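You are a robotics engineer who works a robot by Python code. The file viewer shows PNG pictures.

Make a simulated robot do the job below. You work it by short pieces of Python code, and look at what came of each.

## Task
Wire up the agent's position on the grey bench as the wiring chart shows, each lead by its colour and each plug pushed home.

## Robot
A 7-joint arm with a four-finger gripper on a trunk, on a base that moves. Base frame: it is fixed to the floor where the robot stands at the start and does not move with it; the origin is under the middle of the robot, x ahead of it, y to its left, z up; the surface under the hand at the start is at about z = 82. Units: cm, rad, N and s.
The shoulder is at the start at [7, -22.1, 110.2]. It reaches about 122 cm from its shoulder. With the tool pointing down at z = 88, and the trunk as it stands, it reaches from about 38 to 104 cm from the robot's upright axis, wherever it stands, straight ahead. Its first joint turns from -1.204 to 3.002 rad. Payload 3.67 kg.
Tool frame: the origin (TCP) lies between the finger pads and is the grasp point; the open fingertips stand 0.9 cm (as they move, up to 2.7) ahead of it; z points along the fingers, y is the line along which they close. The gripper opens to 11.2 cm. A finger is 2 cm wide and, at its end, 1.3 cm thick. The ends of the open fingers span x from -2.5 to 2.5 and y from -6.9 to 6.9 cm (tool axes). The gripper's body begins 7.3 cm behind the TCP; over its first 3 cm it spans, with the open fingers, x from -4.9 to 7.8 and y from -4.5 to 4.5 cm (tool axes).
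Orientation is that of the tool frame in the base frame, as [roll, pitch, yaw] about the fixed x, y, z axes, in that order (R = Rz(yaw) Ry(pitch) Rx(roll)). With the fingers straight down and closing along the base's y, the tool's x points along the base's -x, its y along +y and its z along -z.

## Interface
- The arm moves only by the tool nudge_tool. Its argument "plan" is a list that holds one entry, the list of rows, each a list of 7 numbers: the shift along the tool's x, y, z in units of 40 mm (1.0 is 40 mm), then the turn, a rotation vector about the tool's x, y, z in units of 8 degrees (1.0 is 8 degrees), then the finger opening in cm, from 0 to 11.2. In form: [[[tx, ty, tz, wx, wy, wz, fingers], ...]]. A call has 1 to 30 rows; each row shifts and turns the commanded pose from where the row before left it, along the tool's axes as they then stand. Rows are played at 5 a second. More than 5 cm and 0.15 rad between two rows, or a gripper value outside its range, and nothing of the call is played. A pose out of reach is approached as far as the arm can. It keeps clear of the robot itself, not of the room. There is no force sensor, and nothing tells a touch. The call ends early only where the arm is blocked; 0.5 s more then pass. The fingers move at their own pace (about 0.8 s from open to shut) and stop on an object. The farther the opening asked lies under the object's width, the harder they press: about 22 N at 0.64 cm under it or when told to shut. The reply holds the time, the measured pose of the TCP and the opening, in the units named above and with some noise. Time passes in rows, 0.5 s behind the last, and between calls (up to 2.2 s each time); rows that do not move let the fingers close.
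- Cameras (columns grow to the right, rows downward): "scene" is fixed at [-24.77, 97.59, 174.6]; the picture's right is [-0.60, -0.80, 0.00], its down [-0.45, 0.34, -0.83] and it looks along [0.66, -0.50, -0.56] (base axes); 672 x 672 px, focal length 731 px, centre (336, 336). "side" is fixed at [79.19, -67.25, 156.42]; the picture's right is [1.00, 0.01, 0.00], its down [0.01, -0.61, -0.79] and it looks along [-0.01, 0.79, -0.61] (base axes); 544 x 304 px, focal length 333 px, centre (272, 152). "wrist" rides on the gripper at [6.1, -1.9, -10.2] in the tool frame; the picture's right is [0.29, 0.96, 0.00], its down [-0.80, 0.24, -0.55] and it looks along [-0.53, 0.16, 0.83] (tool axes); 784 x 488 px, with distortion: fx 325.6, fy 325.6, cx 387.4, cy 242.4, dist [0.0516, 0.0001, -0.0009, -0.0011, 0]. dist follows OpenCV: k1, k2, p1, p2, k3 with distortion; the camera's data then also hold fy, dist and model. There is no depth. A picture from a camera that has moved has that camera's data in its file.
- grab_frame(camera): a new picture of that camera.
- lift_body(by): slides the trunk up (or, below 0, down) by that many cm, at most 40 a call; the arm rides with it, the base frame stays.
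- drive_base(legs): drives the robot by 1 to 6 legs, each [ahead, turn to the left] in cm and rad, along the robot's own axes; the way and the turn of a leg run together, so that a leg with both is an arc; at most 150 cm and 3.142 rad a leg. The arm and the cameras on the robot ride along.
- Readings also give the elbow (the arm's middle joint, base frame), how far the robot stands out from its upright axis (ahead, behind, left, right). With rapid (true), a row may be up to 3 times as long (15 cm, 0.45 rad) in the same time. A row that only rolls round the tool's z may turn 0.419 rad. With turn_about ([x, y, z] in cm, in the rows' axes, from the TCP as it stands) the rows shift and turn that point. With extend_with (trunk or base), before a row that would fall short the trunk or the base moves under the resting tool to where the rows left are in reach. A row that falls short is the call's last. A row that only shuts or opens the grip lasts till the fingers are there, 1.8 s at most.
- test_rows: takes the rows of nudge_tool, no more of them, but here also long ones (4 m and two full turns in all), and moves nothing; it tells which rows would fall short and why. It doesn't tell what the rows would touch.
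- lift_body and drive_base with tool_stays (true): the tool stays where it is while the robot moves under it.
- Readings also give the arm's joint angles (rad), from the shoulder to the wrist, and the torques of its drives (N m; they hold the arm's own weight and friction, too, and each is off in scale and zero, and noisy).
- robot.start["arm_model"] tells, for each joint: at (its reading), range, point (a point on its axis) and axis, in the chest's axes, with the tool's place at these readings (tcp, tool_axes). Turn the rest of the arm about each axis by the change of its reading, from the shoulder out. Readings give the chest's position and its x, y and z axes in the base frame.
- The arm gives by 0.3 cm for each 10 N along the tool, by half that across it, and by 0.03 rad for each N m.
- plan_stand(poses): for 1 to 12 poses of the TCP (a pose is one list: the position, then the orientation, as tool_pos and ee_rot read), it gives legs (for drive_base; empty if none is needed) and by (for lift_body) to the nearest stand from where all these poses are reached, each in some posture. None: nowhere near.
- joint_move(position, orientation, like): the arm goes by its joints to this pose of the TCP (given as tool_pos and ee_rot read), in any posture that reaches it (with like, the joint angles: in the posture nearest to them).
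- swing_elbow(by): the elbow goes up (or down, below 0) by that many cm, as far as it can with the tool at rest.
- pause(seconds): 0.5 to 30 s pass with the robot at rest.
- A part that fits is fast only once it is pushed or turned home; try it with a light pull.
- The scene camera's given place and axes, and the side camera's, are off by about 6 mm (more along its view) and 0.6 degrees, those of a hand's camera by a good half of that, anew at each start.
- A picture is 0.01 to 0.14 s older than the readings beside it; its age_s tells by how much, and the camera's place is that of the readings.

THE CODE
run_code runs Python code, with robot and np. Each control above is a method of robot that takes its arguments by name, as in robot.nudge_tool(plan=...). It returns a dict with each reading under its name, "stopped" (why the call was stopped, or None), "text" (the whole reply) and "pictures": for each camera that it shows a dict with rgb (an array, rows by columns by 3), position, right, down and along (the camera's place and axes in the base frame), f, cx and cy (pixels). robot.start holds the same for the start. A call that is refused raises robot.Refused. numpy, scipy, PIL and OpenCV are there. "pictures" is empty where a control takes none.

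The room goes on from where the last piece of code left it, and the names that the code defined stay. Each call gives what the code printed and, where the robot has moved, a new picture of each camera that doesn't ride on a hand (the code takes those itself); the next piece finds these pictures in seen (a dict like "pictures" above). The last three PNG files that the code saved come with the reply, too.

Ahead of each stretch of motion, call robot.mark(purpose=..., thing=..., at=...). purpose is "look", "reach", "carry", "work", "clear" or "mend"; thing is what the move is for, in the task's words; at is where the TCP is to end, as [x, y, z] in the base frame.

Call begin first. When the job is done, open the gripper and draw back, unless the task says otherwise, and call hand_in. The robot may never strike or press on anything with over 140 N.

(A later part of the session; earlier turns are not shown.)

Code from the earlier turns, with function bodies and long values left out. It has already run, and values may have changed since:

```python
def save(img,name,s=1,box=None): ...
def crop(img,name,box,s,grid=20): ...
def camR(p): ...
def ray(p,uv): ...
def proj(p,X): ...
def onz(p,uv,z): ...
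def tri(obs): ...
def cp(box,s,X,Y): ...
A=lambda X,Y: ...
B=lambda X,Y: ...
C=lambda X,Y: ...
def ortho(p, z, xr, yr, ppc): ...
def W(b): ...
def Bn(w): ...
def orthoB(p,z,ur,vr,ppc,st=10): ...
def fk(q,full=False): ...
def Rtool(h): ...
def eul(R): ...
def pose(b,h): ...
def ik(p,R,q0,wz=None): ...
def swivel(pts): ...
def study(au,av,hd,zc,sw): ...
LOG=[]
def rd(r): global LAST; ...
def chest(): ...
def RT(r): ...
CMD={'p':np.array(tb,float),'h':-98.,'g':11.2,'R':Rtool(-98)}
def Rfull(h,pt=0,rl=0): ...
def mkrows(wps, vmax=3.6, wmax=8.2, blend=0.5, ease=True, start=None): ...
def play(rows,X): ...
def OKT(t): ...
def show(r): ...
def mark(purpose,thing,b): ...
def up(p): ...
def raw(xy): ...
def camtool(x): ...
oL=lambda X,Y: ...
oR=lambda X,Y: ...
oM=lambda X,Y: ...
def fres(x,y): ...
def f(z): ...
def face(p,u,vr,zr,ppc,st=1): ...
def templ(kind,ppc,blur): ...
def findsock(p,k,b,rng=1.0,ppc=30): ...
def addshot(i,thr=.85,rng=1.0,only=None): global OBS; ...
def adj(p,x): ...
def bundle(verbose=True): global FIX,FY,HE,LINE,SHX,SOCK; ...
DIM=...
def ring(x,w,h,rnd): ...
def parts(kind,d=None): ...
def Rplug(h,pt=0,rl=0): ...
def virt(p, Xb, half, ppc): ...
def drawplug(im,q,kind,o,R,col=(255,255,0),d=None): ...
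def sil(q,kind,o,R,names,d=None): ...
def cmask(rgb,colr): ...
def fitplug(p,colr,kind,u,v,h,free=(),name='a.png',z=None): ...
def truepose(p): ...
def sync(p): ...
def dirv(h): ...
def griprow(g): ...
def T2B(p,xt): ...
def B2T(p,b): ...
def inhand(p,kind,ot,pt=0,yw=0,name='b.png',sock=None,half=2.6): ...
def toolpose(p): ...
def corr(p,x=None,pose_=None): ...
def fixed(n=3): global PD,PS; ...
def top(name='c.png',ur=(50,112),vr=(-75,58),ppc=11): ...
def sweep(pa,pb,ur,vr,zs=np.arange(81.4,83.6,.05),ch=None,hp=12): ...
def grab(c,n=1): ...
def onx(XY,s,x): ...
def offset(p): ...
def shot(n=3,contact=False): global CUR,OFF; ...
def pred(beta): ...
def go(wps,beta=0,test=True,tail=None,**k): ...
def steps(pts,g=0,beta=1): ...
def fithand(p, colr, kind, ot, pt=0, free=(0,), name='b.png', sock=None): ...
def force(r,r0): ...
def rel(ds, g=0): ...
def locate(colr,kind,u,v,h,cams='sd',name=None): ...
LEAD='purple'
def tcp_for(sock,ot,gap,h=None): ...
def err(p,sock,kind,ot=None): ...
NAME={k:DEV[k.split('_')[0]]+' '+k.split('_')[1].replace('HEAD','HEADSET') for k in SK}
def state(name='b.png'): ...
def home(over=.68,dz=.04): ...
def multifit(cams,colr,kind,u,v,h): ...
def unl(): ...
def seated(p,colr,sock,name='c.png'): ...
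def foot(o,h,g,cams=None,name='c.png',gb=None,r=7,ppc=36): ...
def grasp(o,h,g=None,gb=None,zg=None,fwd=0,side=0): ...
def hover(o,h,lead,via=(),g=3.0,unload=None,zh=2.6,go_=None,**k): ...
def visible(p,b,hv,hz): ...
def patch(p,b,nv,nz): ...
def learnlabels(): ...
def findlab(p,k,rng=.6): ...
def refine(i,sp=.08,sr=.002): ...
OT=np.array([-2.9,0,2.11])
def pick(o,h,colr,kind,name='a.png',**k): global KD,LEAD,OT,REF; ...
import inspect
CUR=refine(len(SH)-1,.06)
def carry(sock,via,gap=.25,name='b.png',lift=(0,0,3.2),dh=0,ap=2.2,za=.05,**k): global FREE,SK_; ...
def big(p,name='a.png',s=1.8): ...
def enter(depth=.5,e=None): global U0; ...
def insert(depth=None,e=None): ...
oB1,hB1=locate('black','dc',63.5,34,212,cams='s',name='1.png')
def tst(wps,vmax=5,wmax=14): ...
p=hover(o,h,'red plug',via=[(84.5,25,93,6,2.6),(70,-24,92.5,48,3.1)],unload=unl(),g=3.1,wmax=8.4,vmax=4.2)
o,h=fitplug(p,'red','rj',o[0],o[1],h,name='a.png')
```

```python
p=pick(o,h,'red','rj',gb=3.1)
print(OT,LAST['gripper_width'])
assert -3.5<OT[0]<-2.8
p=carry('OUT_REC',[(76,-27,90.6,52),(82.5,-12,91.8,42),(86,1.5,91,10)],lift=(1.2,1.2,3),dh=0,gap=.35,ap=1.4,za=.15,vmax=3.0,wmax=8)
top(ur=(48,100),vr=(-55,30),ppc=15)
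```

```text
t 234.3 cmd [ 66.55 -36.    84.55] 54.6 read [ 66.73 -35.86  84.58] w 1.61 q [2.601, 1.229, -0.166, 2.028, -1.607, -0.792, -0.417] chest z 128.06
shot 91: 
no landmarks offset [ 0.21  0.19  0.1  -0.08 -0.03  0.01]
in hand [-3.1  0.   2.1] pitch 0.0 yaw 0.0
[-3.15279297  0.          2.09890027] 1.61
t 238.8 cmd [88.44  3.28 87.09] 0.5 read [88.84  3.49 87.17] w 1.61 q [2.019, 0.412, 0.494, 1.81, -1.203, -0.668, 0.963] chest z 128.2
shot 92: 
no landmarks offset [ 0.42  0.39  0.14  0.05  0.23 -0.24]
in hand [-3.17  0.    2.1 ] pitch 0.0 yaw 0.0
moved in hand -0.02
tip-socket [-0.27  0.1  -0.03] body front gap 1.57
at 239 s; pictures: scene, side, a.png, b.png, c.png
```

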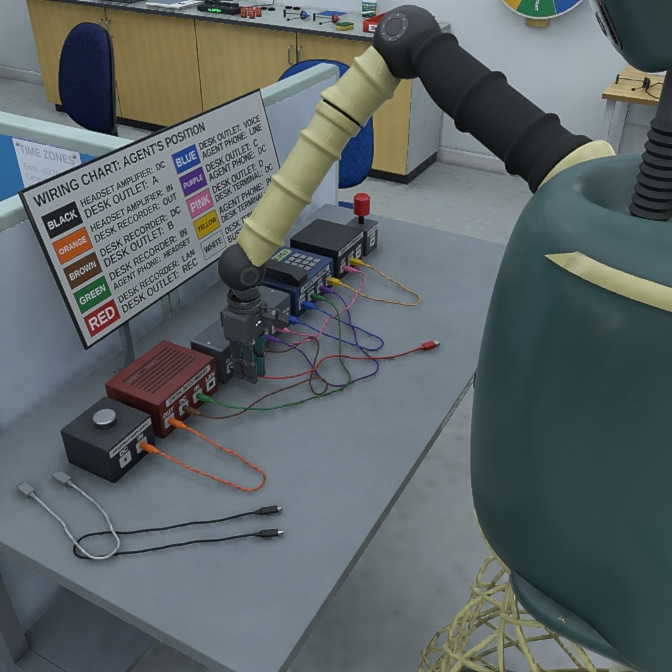

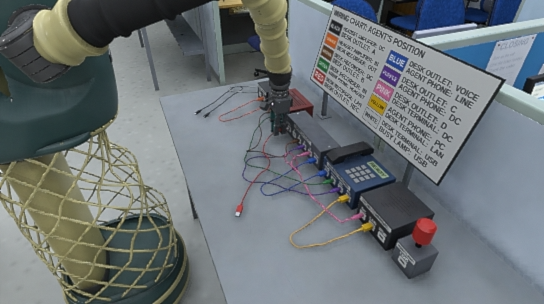

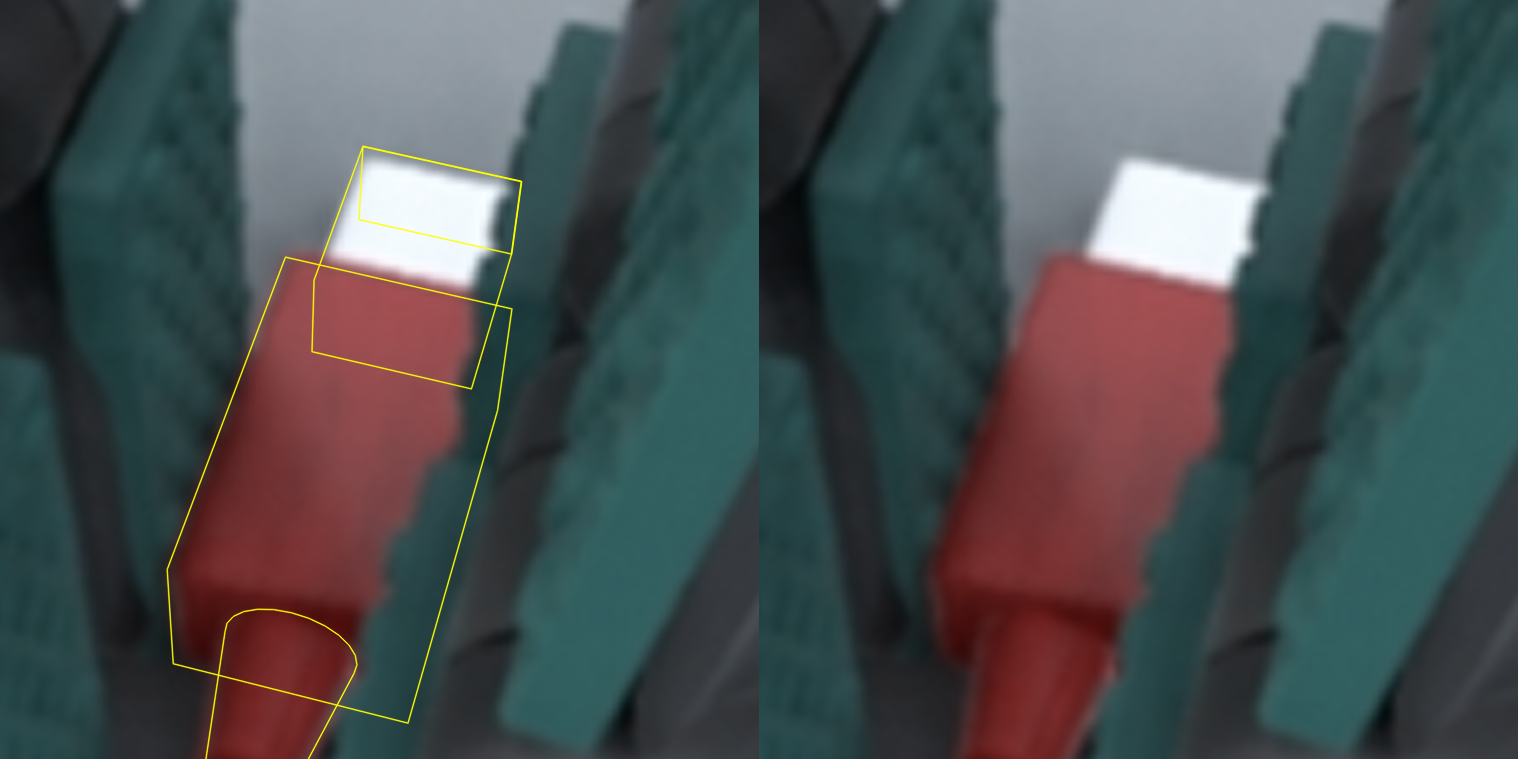

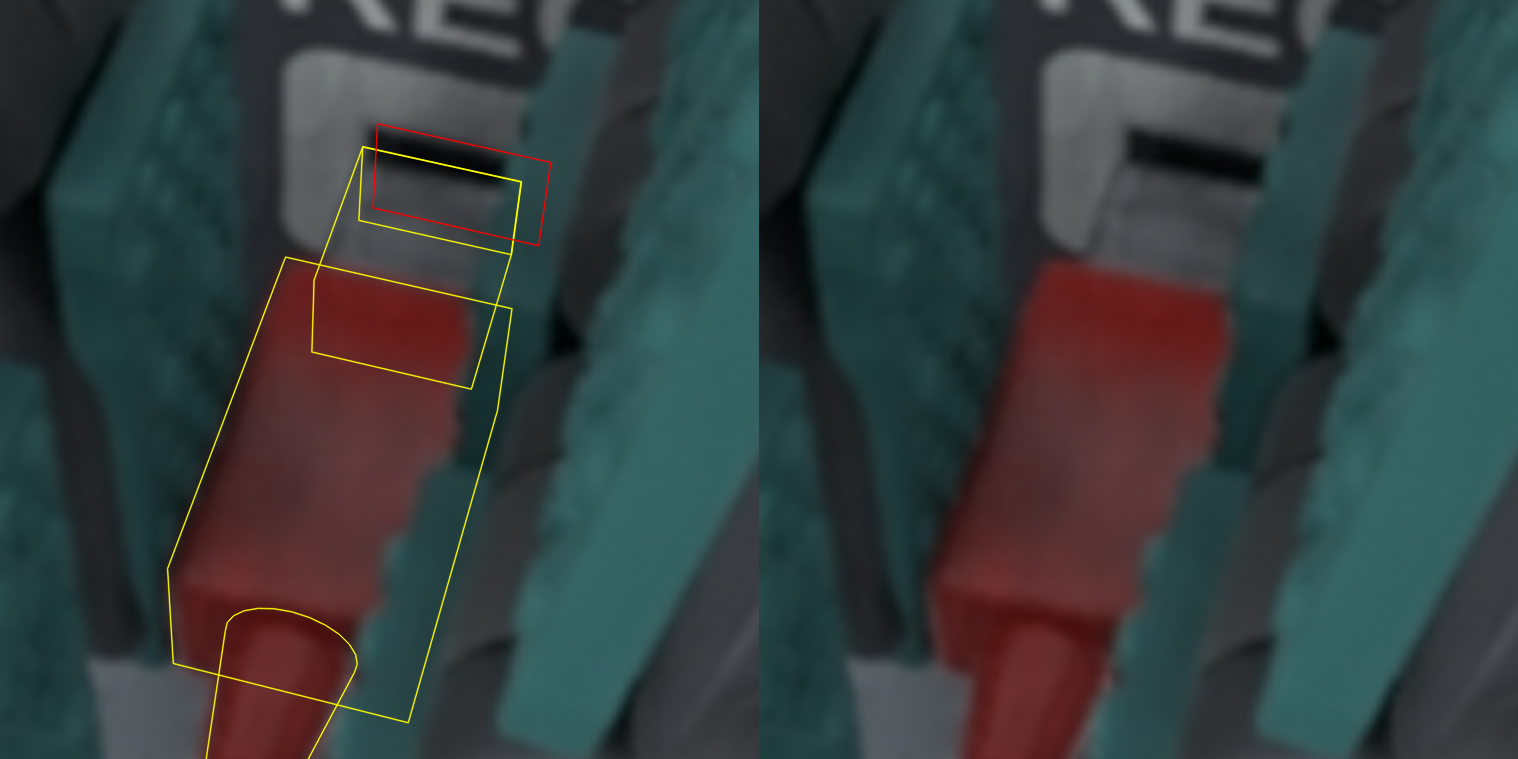

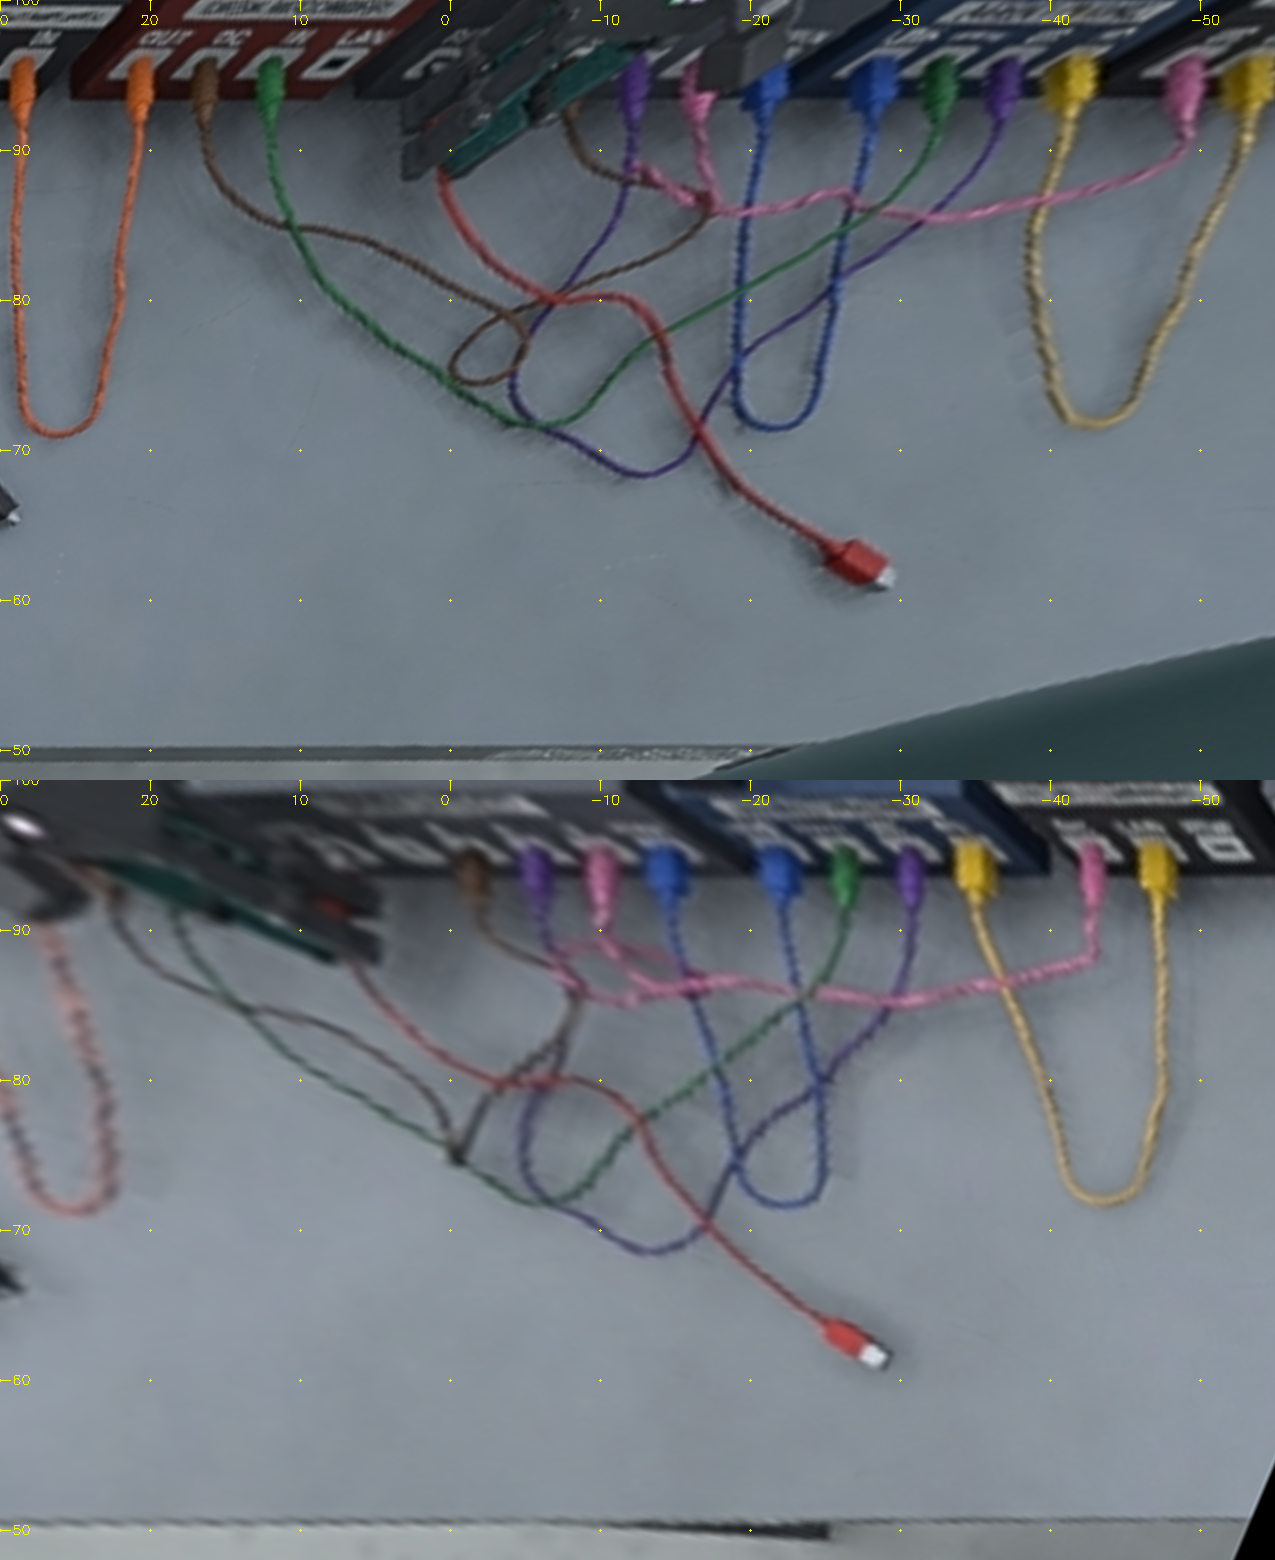

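```python
insert(e=(-.26,.04,-.01))
```

```text
t 240.0 cmd [89.3   3.24 87.1 ] 0.5 read [89.5   3.44 87.18] w 1.61 q [2.011, 0.415, 0.506, 1.787, -1.192, -0.686, 0.948] chest z 127.99
shot 93: 
no landmarks offset [ 0.24  0.26  0.09 -0.13  0.32 -0.01]
in hand [-3.16  0.    2.1 ] pitch 0.0 yaw 0.0
   => gap 0.89  side -0.10  up -0.06  slip -0.01  w 1.61 F [ 6.1  1.4 -2.5]
t 241.5 cmd [90.68  3.24 87.14] 0.5 read [90.32  3.55 87.2 ] w 1.61 q [1.998, 0.412, 0.517, 1.758, -1.161, -0.71, 0.915] chest z 128.22
shot 94: 
labels ['REC_IN'] refined by [0.01 0.03 0.05] res 0.2
offset [-0.37  0.31  0.15 -0.16  1.04  0.06]
in hand [-3.14  0.    2.1 ] pitch 0.0 yaw 0.0
   => gap 0.16  side -0.05  up 0.00  slip 0.01  w 1.61 F [33.7  1.3 -9.5]
at 242 s; pictures: scene, side, a.png, b.png
```

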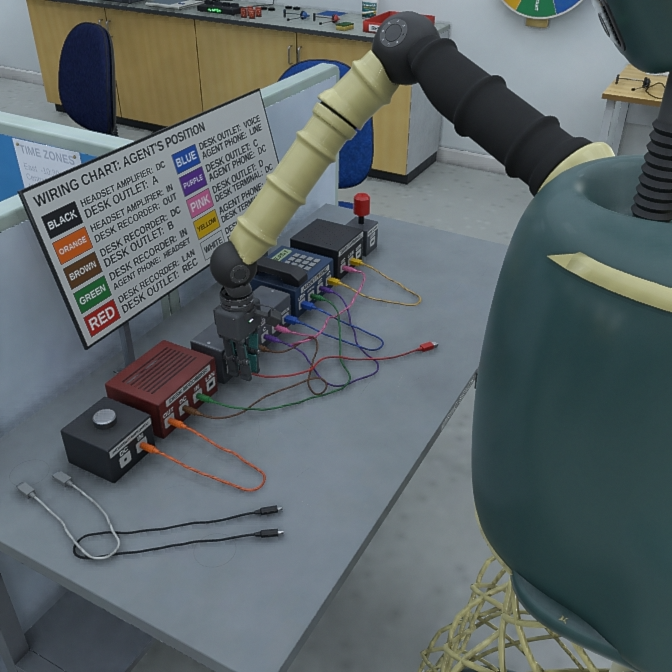

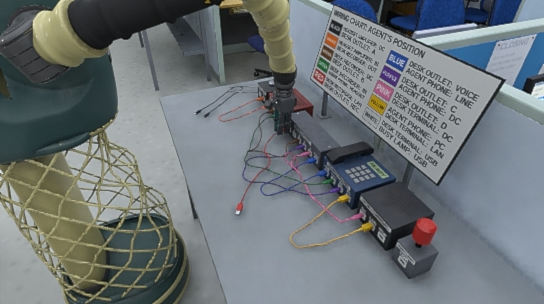

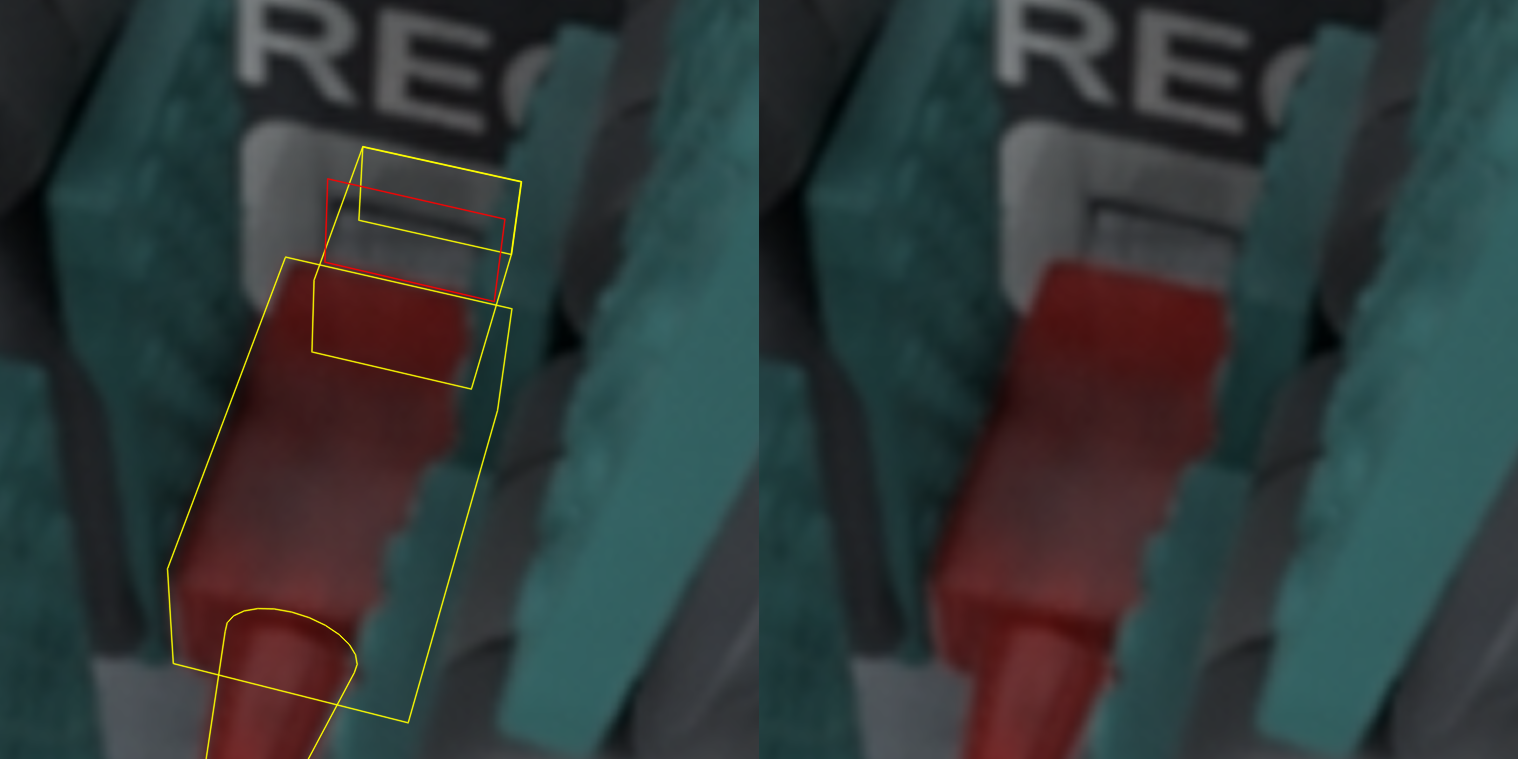

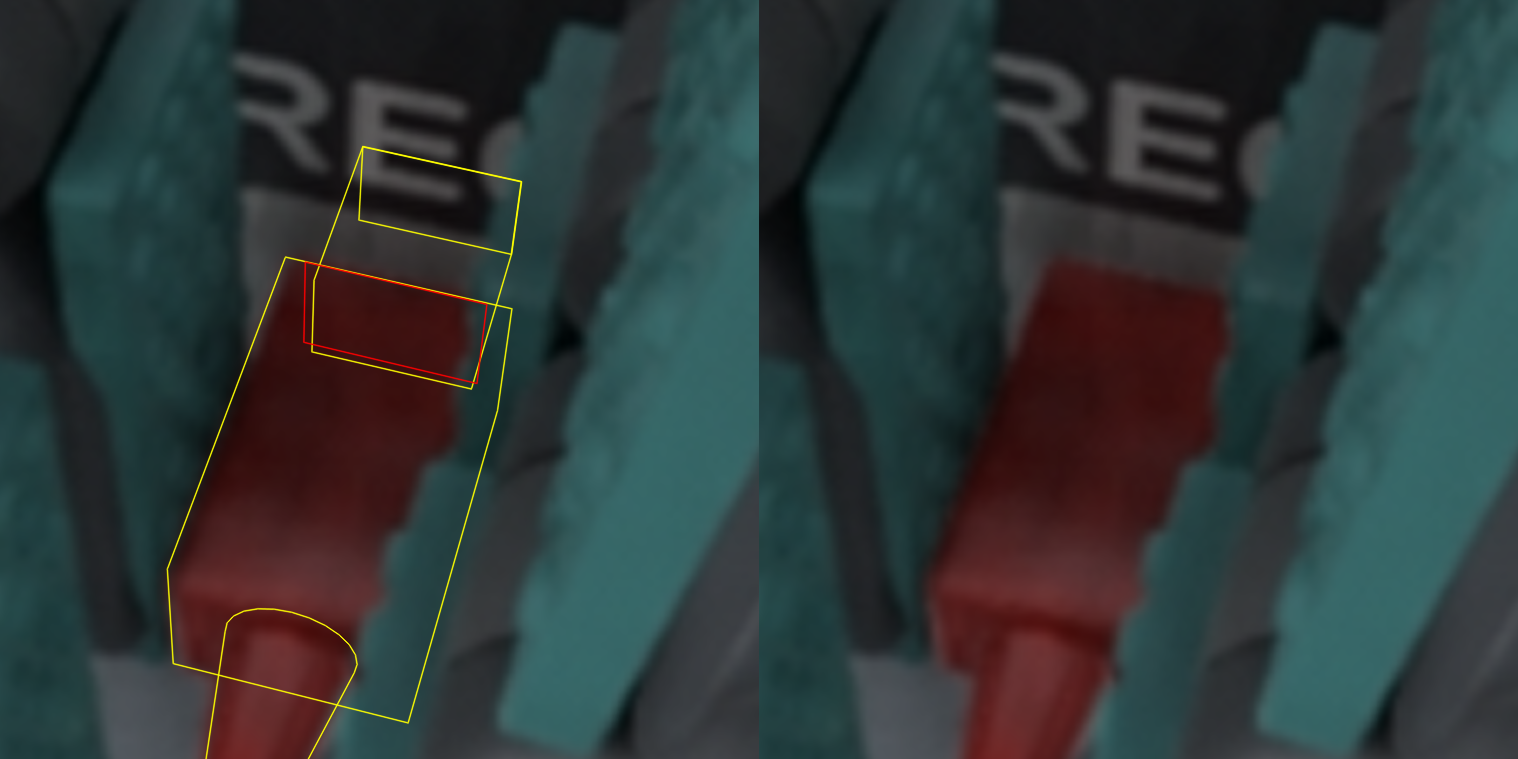

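```python
o,h=locate('red','rj',62,-27.8,237,name='1.png')
for H in(h,h-360):
    t=o-3.1*dirv(H);tst([(88,3.4,91,0,2.5),(80,-2,93,H*.2,2.5),(t[0],t[1],89.5,H,3),(t[0],t[1],84.7,H,3)],wmax=11)
```

```text
red front [ 61.95 -27.19  82.6 ] h 237.4 fill 0.86 {}
red front [ 62.25 -27.46  82.6 ] h 241.2 fill 0.65 {}
25 would fall short: row 23, 24 (row 23: joint 7 at its end (1 is at the shoulder); short by 1.4 cm and 0.157 rad; another posture of the arm reaches the last pose; with extend_with the robot looks for a place from which the rows are in reach)
14 every row is in reach
at 242 s; pictures: scene, side, s1.png, d1.png
```

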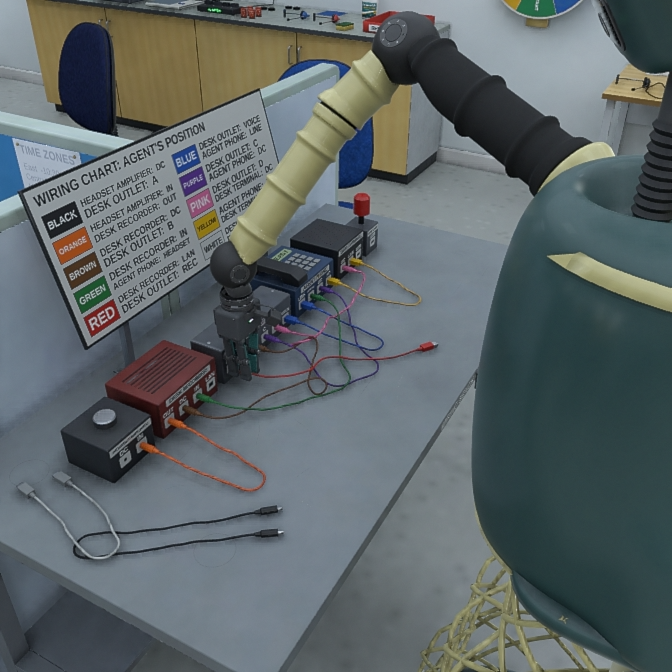

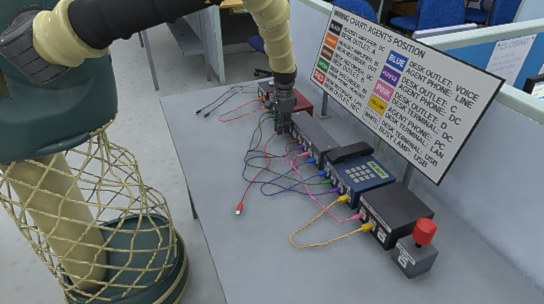

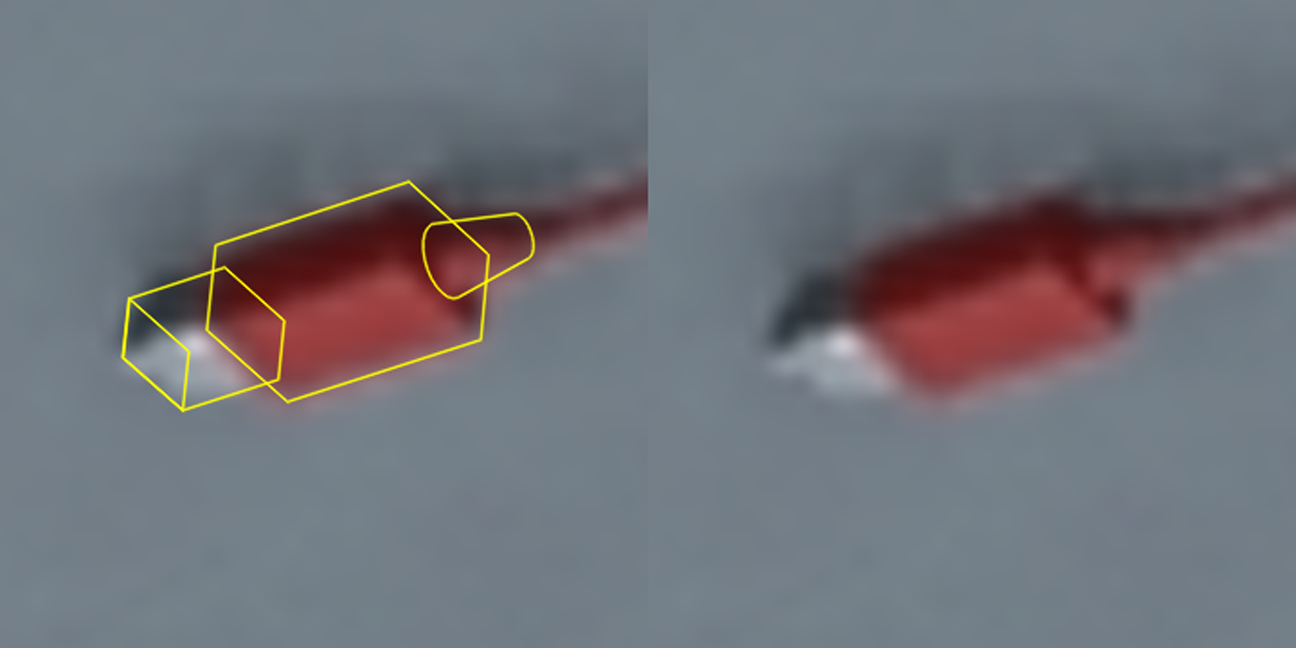

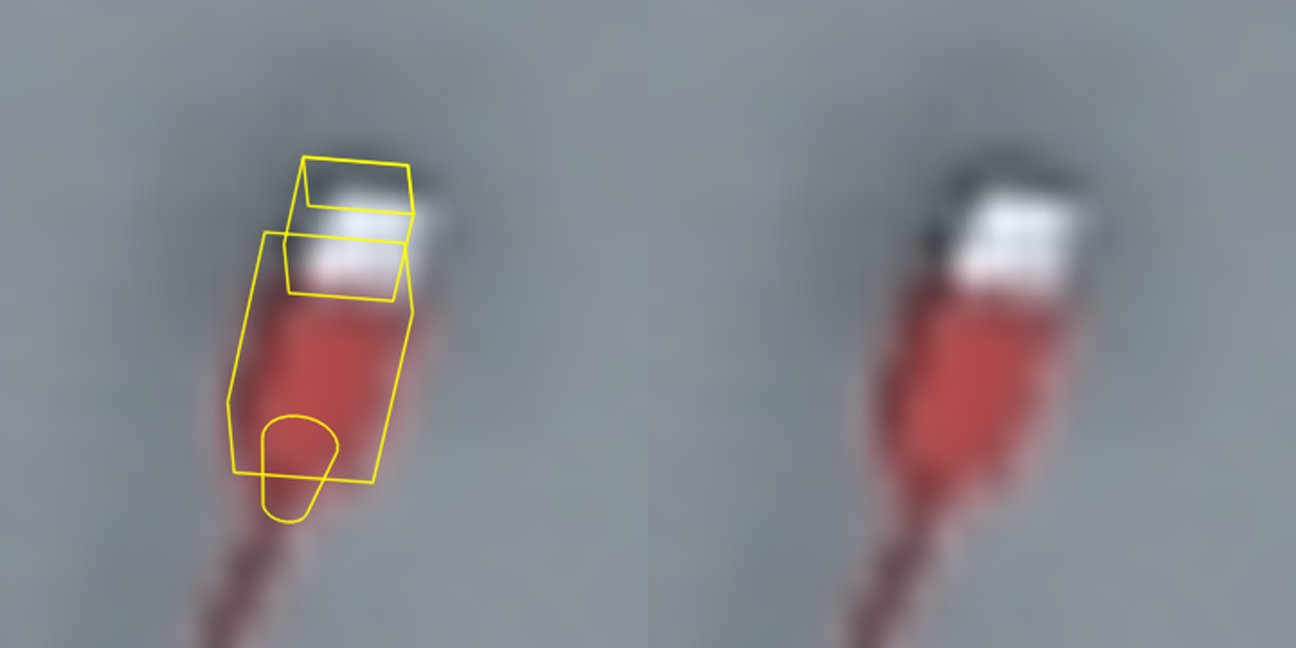

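```python
def tst2(w1,w2,**k):
    r1,X1=mkrows(w1,vmax=8,wmax=25,ease=False);x=X1[-1];r2,X2=mkrows(w2,start=dict(p=x[:3],h=x[3],g=x[4]),**k)
    print(len(r1),len(r2),robot.test_rows(plan=[r1+r2])['text'])
for H in(232,236,239,243):
    t=o-3.1*dirv(H);tst2([(88,3.4,91,0,2.5),(80,-2,93,40,2.5),(72,-12,92,130,3)],[(t[0],t[1],89.5,H,3),(t[0],t[1],87.3,H,3),(t[0],t[1],84.7,H,3)],wmax=8.4)
# joint demand by own model
r=LOG[-1];print(r.keys())
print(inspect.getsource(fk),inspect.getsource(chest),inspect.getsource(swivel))
```

```text
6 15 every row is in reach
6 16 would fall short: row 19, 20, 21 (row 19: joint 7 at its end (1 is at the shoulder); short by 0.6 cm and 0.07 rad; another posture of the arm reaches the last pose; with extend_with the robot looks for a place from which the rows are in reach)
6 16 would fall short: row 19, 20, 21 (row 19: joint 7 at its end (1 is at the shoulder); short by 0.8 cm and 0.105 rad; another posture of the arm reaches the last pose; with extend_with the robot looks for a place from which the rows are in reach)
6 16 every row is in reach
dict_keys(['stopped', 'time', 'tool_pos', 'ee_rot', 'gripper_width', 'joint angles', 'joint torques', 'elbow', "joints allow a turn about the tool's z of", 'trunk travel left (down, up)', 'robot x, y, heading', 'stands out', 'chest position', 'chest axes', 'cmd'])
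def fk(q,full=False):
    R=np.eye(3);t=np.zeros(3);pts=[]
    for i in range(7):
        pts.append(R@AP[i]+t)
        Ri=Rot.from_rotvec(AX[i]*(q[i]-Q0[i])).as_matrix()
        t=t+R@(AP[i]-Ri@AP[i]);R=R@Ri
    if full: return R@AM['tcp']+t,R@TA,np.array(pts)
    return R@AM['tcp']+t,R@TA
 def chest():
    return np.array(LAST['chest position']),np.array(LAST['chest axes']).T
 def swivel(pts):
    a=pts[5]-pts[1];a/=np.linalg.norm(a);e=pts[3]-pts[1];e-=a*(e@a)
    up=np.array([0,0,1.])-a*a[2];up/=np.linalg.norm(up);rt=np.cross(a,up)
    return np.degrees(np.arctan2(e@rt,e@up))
at 242 s; pictures: scene, side
```

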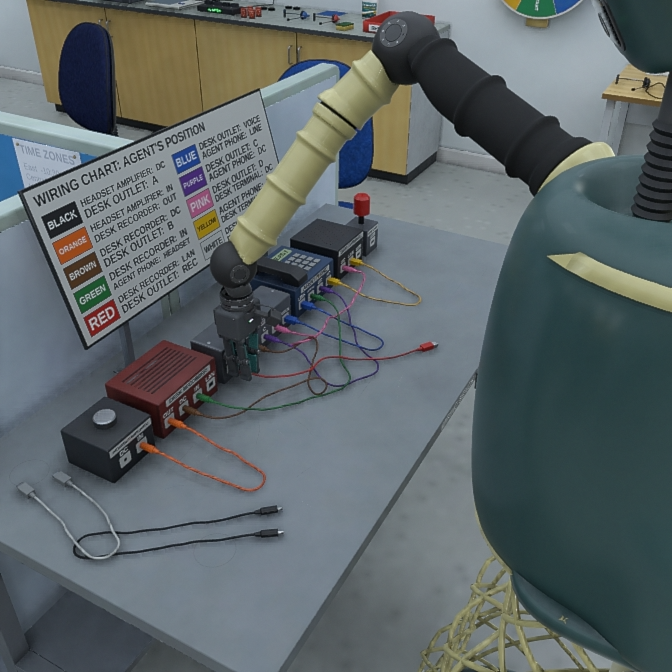

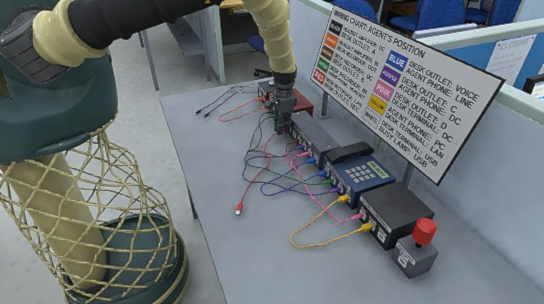

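```python
o=np.array([62.05,-27.3,82.6]);h=238.5;H=229
o1=o-1.6*dirv(h)+1.6*dirv(H)
p=hover(o1,H,'second red plug',via=[(84,2,93,25,2.9)],unload=unl(),g=3.4,wmax=8.4)
o,h=fitplug(p,'red','rj',o[0],o[1],h,name='a.png')
foot(o-1.6*dirv(h)+1.6*dirv(H),H,3.4,cams=[CUR],r=7,ppc=50);big(p,'b.png')
print(LAST["joints allow a turn about the tool's z of"])
```

```text
t 242.6 cmd [90.    3.24 87.14] 0.5 read [90.59  3.5  87.14] w 2.75 q [2.002, 0.414, 0.517, 1.768, -1.192, -0.7, 0.944] chest z 128.02
would fall short: row 29 (row 29: joint 7 at its end (1 is at the shoulder); short by 1.0 cm and 0.087 rad; another posture of the arm reaches the last pose; with extend_with the robot looks for a place from which the rows are in reach)
Traceback (most recent call last):
  File "code88", line 3, in <module>
    p=hover(o1,H,'second red plug',via=[(84,2,93,25,2.9)],unload=unl(),g=3.4,wmax=8.4)
  File "code48", line 11, in hover
    go(list(via)+[(t[0],t[1],ZG+zh+2.2,h,g),(t[0],t[1],ZG+zh,h,g)],**k)
    ~~^^^^^^^^^^^^^^^^^^^^^^^^^^^^^^^^^^^^^^^^^^^^^^^^^^^^^^^^^^^^^^^^^
  File "code27", line 22, in go
    if 'every row is in reach' not in t: print(t);raise RuntimeError('test')
                                                  ^^^^^^^^^^^^^^^^^^^^^^^^^^
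RuntimeError: test
at 243 s; pictures: scene, side
```

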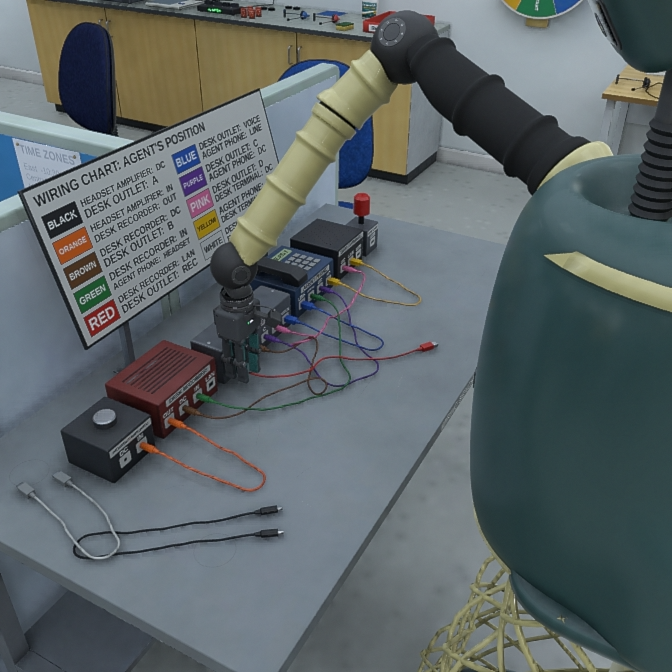

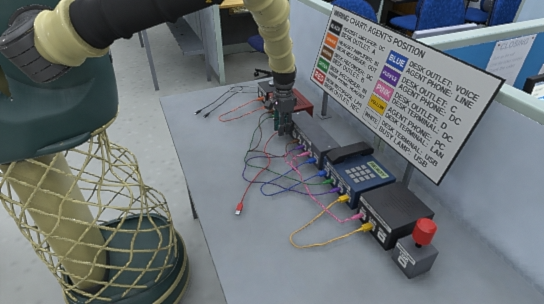

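```python
c,Rc=chest();q0=np.array(LAST['joint angles']);print('now swivel',swivel(fk(q0,1)[2]))
t=o1-3*dirv(H)
for sw in(-20,-10,0,10,20,30,40,50,60):
    q,e=ik(Rc.T@(W((t[0],t[1],86))-c),Rc.T@Rtool(238),np.array([2.5,.9,-.1,2.2,-1.6,-.6,-3.]),sw);print(sw,q.round(2),round(e,2))
for lg in LOG[-60:]:
    if 'cmd' in lg and lg['cmd'][2]<88 and lg['cmd'][0]<80: print(np.round(lg['cmd'][:4],0),round(swivel(fk(np.array(lg['joint angles']),1)[2])),np.round(lg['joint angles'],2))
```

```text
now swivel 38.17426736525891
-20 [ 2.16  0.15 -0.49  2.23 -1.44  0.32 -3.13] 0.0
-10 [ 2.23  0.29 -0.41  2.23 -1.41  0.16 -3.22] 0.0
0 [ 2.29  0.43 -0.35  2.23 -0.01  0.02 -4.69] 0.0
10 [ 2.34  0.57 -0.28  2.23 -1.73 -0.16 -3.04] 0.0
20 [ 2.39  0.72 -0.23  2.23 -1.7  -0.32 -3.14] 0.0
30 [ 2.43  0.86 -0.17  2.23 -1.71 -0.48 -3.2 ] 0.0
40 [ 2.47  1.01 -0.11  2.23 -1.74 -0.64 -3.24] 0.0
50 [ 2.49  1.16 -0.04  2.23 -1.77 -0.8  -3.29] 0.0
60 [ 2.49  1.32  0.05  2.23 -1.81 -0.96 -3.33] 0.0
[ 61. -21.  87. 176.] 51 [ 2.52  1.16 -0.04  2.33 -1.82 -0.84 -2.1 ]
[ 61. -21.  84. 177.] 50 [ 2.4   1.15  0.03  2.3  -1.87 -0.81 -2.08]
[ 62. -27.  87. 156.] 53 [ 2.68  1.22 -0.18  2.26 -1.75 -0.86 -1.92]
[ 62. -26.  85. 156.] 53 [ 2.55  1.25 -0.1   2.23 -1.81 -0.85 -1.9 ]
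[ 61.  -3.  87. 196.] 43 [ 2.12  0.71  0.36  2.44 -1.97 -0.74 -1.78]
[ 61.  -3.  85. 196.] 43 [ 2.05  0.7   0.37  2.41 -2.05 -0.74 -1.72]
[ 68. -14.  87. -78.] -1 [ 2.25  0.2  -0.19  2.26 -0.88  0.03  1.96]
[ 66. -15.  85. -78.] -6 [ 2.19  0.16 -0.24  2.27 -0.87  0.13  1.95]
[ 66. -15.  85. -84.] -6 [ 2.18  0.18 -0.24  2.26 -0.82  0.13  1.99]
[77. 23. 87. 80.] 41 [ 1.98  0.17  0.68  1.98 -1.43 -0.69  0.17]
[77. 23. 85. 80.] 40 [ 1.95  0.16  0.65  1.96 -1.46 -0.66  0.17]
[ 60.  15.  87. 165.] 36 [ 2.06  0.19  0.55  2.39 -1.92 -0.61 -0.78]
[ 60.  15.  85. 164.] 38 [ 2.    0.2   0.54  2.36 -1.99 -0.63 -0.74]
[ 59.  11.  87. 166.] 39 [ 2.04  0.33  0.51  2.44 -2.01 -0.67 -0.82]
[ 59.  10.  85. 165.] 40 [ 1.98  0.33  0.5   2.41 -2.07 -0.68 -0.78]
[ 66. -36.  87.  54.] 49 [ 2.7   1.2  -0.24  2.05 -1.56 -0.8  -0.43]
[ 67. -36.  85.  55.] 50 [ 2.6   1.23 -0.17  2.03 -1.61 -0.79 -0.42]
at 243 s; pictures: none, as the robot has not moved
```

```python
o=np.array([62.05,-27.3,82.6]);h=-121.0
c=CMD['p']+pred(0)[:3]
p=hover(o,h,'second red plug',via=[(c[0]-.8,c[1],c[2]+2.6,CMD['h'],2.7),(83,0,93,-20,2.9)],g=3.3,wmax=8.0)
o,h=fitplug(p,'red','rj',o[0],o[1],h,name='a.png')
foot(o,h,3.3,cams=[CUR],r=7,ppc=50);big(p,'b.png')
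print(LAST["joints allow a turn about the tool's z of"])
```

```text
t 246.7 cmd [ 63.25 -25.05  87.15] -120.8 read [ 63.44 -24.7   87.41] w 3.23 q [2.306, 0.394, -0.365, 2.25, -1.021, 0.026, 2.595] chest z 128.18
shot 95: 
no landmarks offset [ 0.27  0.39  0.19 -0.31 -0.08 -0.07]
red front [ 62.09 -27.25  82.6 ] h -122.8 fill 0.94 {}
[4.189, -6.283]
at 247 s; pictures: scene, side, a.png, c.png, b.png
```

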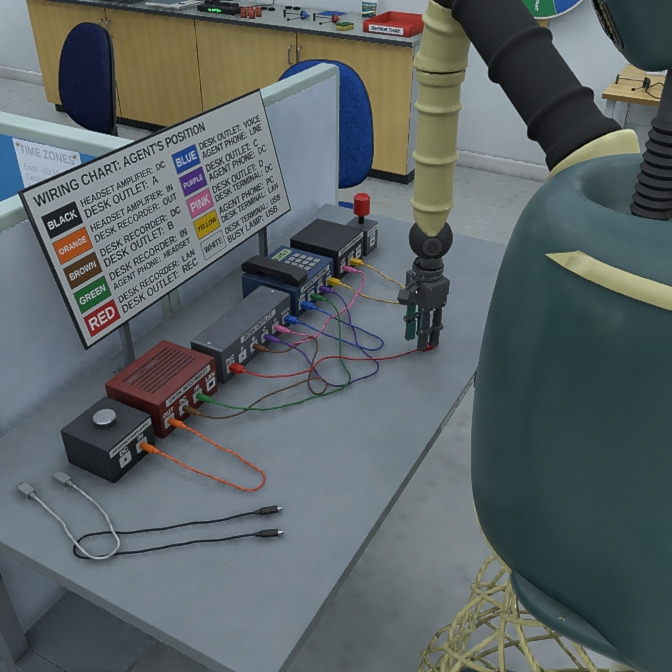

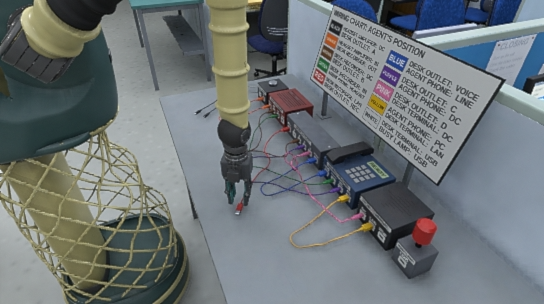

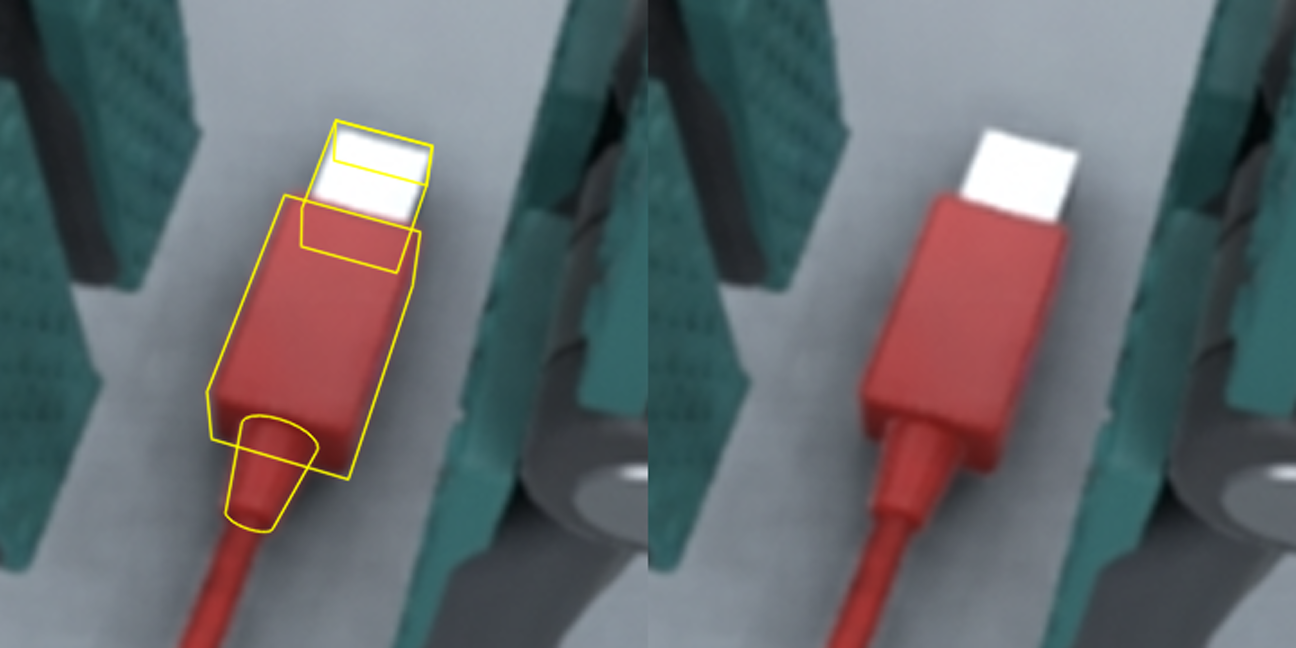

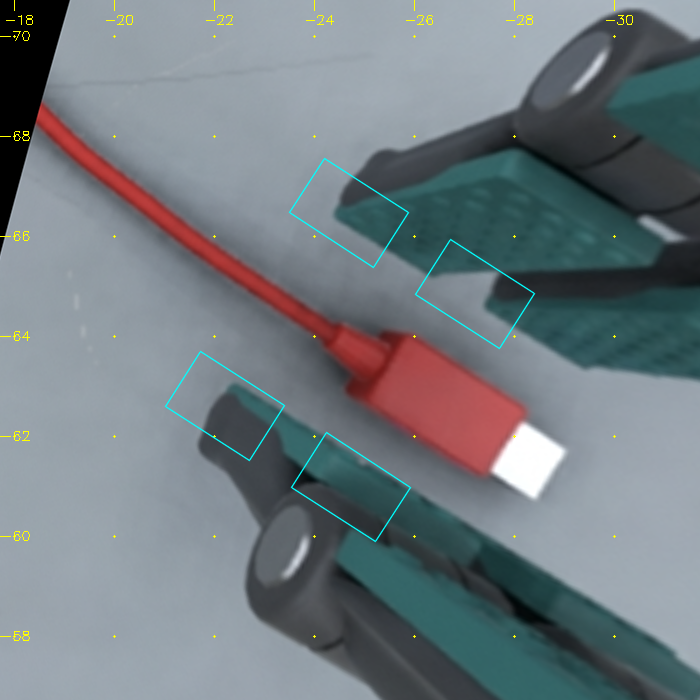

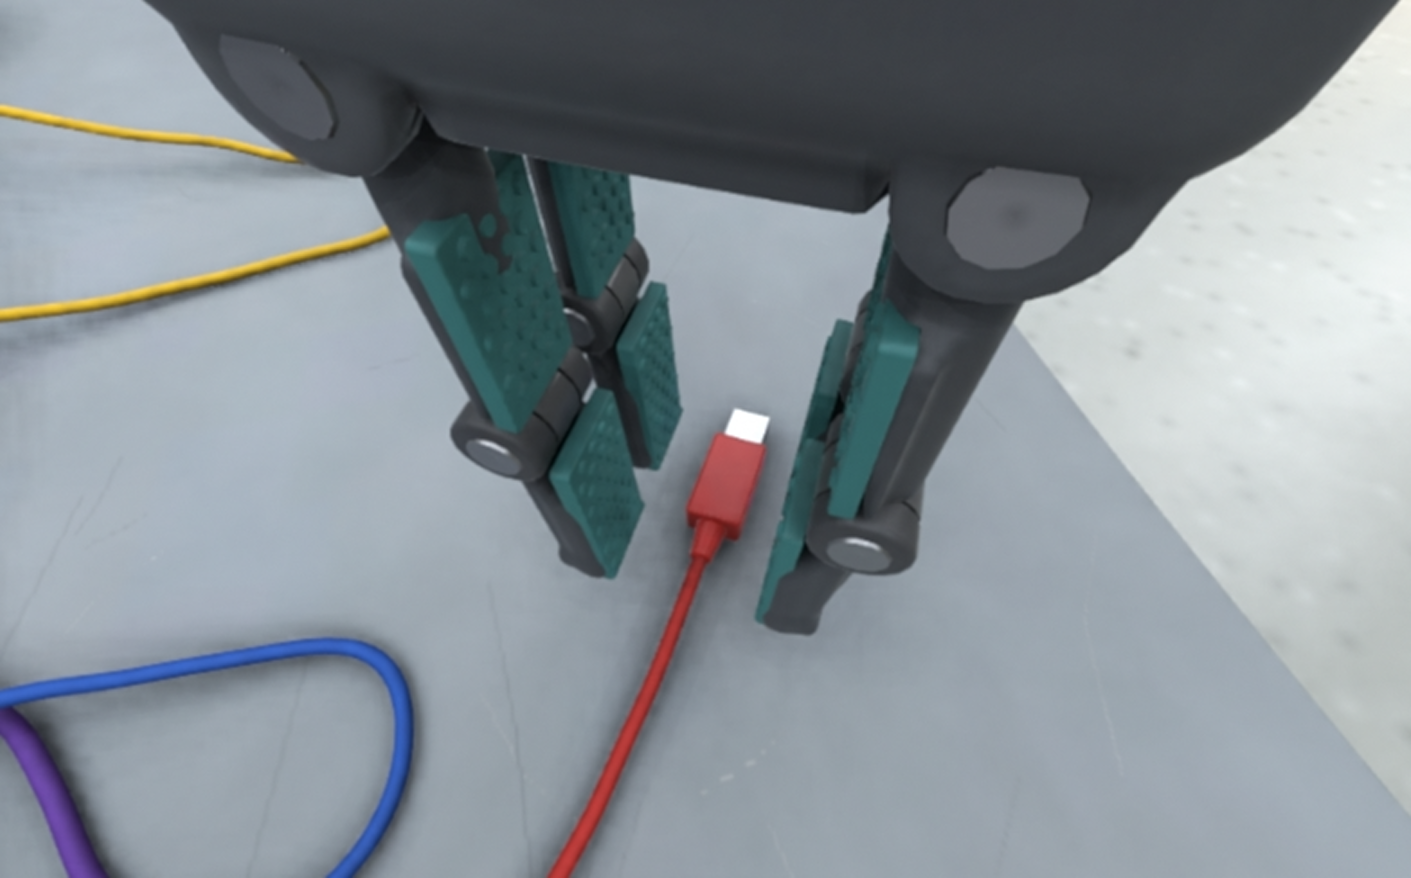

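```python
p=pick(o,h,'red','rj',gb=3.1)
print(OT,LAST['gripper_width'])
assert -3.5<OT[0]<-2.8
p=carry('REC_LAN',[(67,-17,93,-68),(75,0,94.5,-14),(85,9.5,92,0)],lift=(.3,.6,3),dh=5,gap=.35,ap=1.4,za=.15,vmax=3.2,wmax=8.2)
big(p);top(ur=(48,100),vr=(-35,56),ppc=15)
```

```text
t 248.2 cmd [ 63.47 -25.01  84.52] -122.5 read [ 63.93 -24.56  84.7 ] w 1.62 q [2.232, 0.377, -0.354, 2.22, -0.977, 0.073, 2.604] chest z 128.18
shot 96: 
no landmarks offset [ 0.52  0.46  0.21 -0.32  0.01 -0.07]
in hand [-3.23  0.    2.14] pitch 0.0 yaw 0.0
[-3.284375    0.          2.14051118] 1.62
t 252.9 cmd [88.28  9.97 87.15] 0.5 read [88.71 10.35 87.21] w 1.63 q [2.012, 0.293, 0.518, 1.796, -1.164, -0.646, 1.047] chest z 128.14
shot 97: 97 OUT_A 0.98 [0.21 0.07] | 
labels ['OUT_A'] refined by [-0.04 -0.07  0.02] res 0.2
offset [ 0.44  0.41  0.09 -0.23 -0.01 -0.14]
in hand [-3.31  0.    2.14] pitch 0.0 yaw 0.0
moved in hand -0.03
tip-socket [-0.25  0.08 -0.04] body front gap 1.55
at 253 s; pictures: scene, side, b.png, a.png, c.png
```

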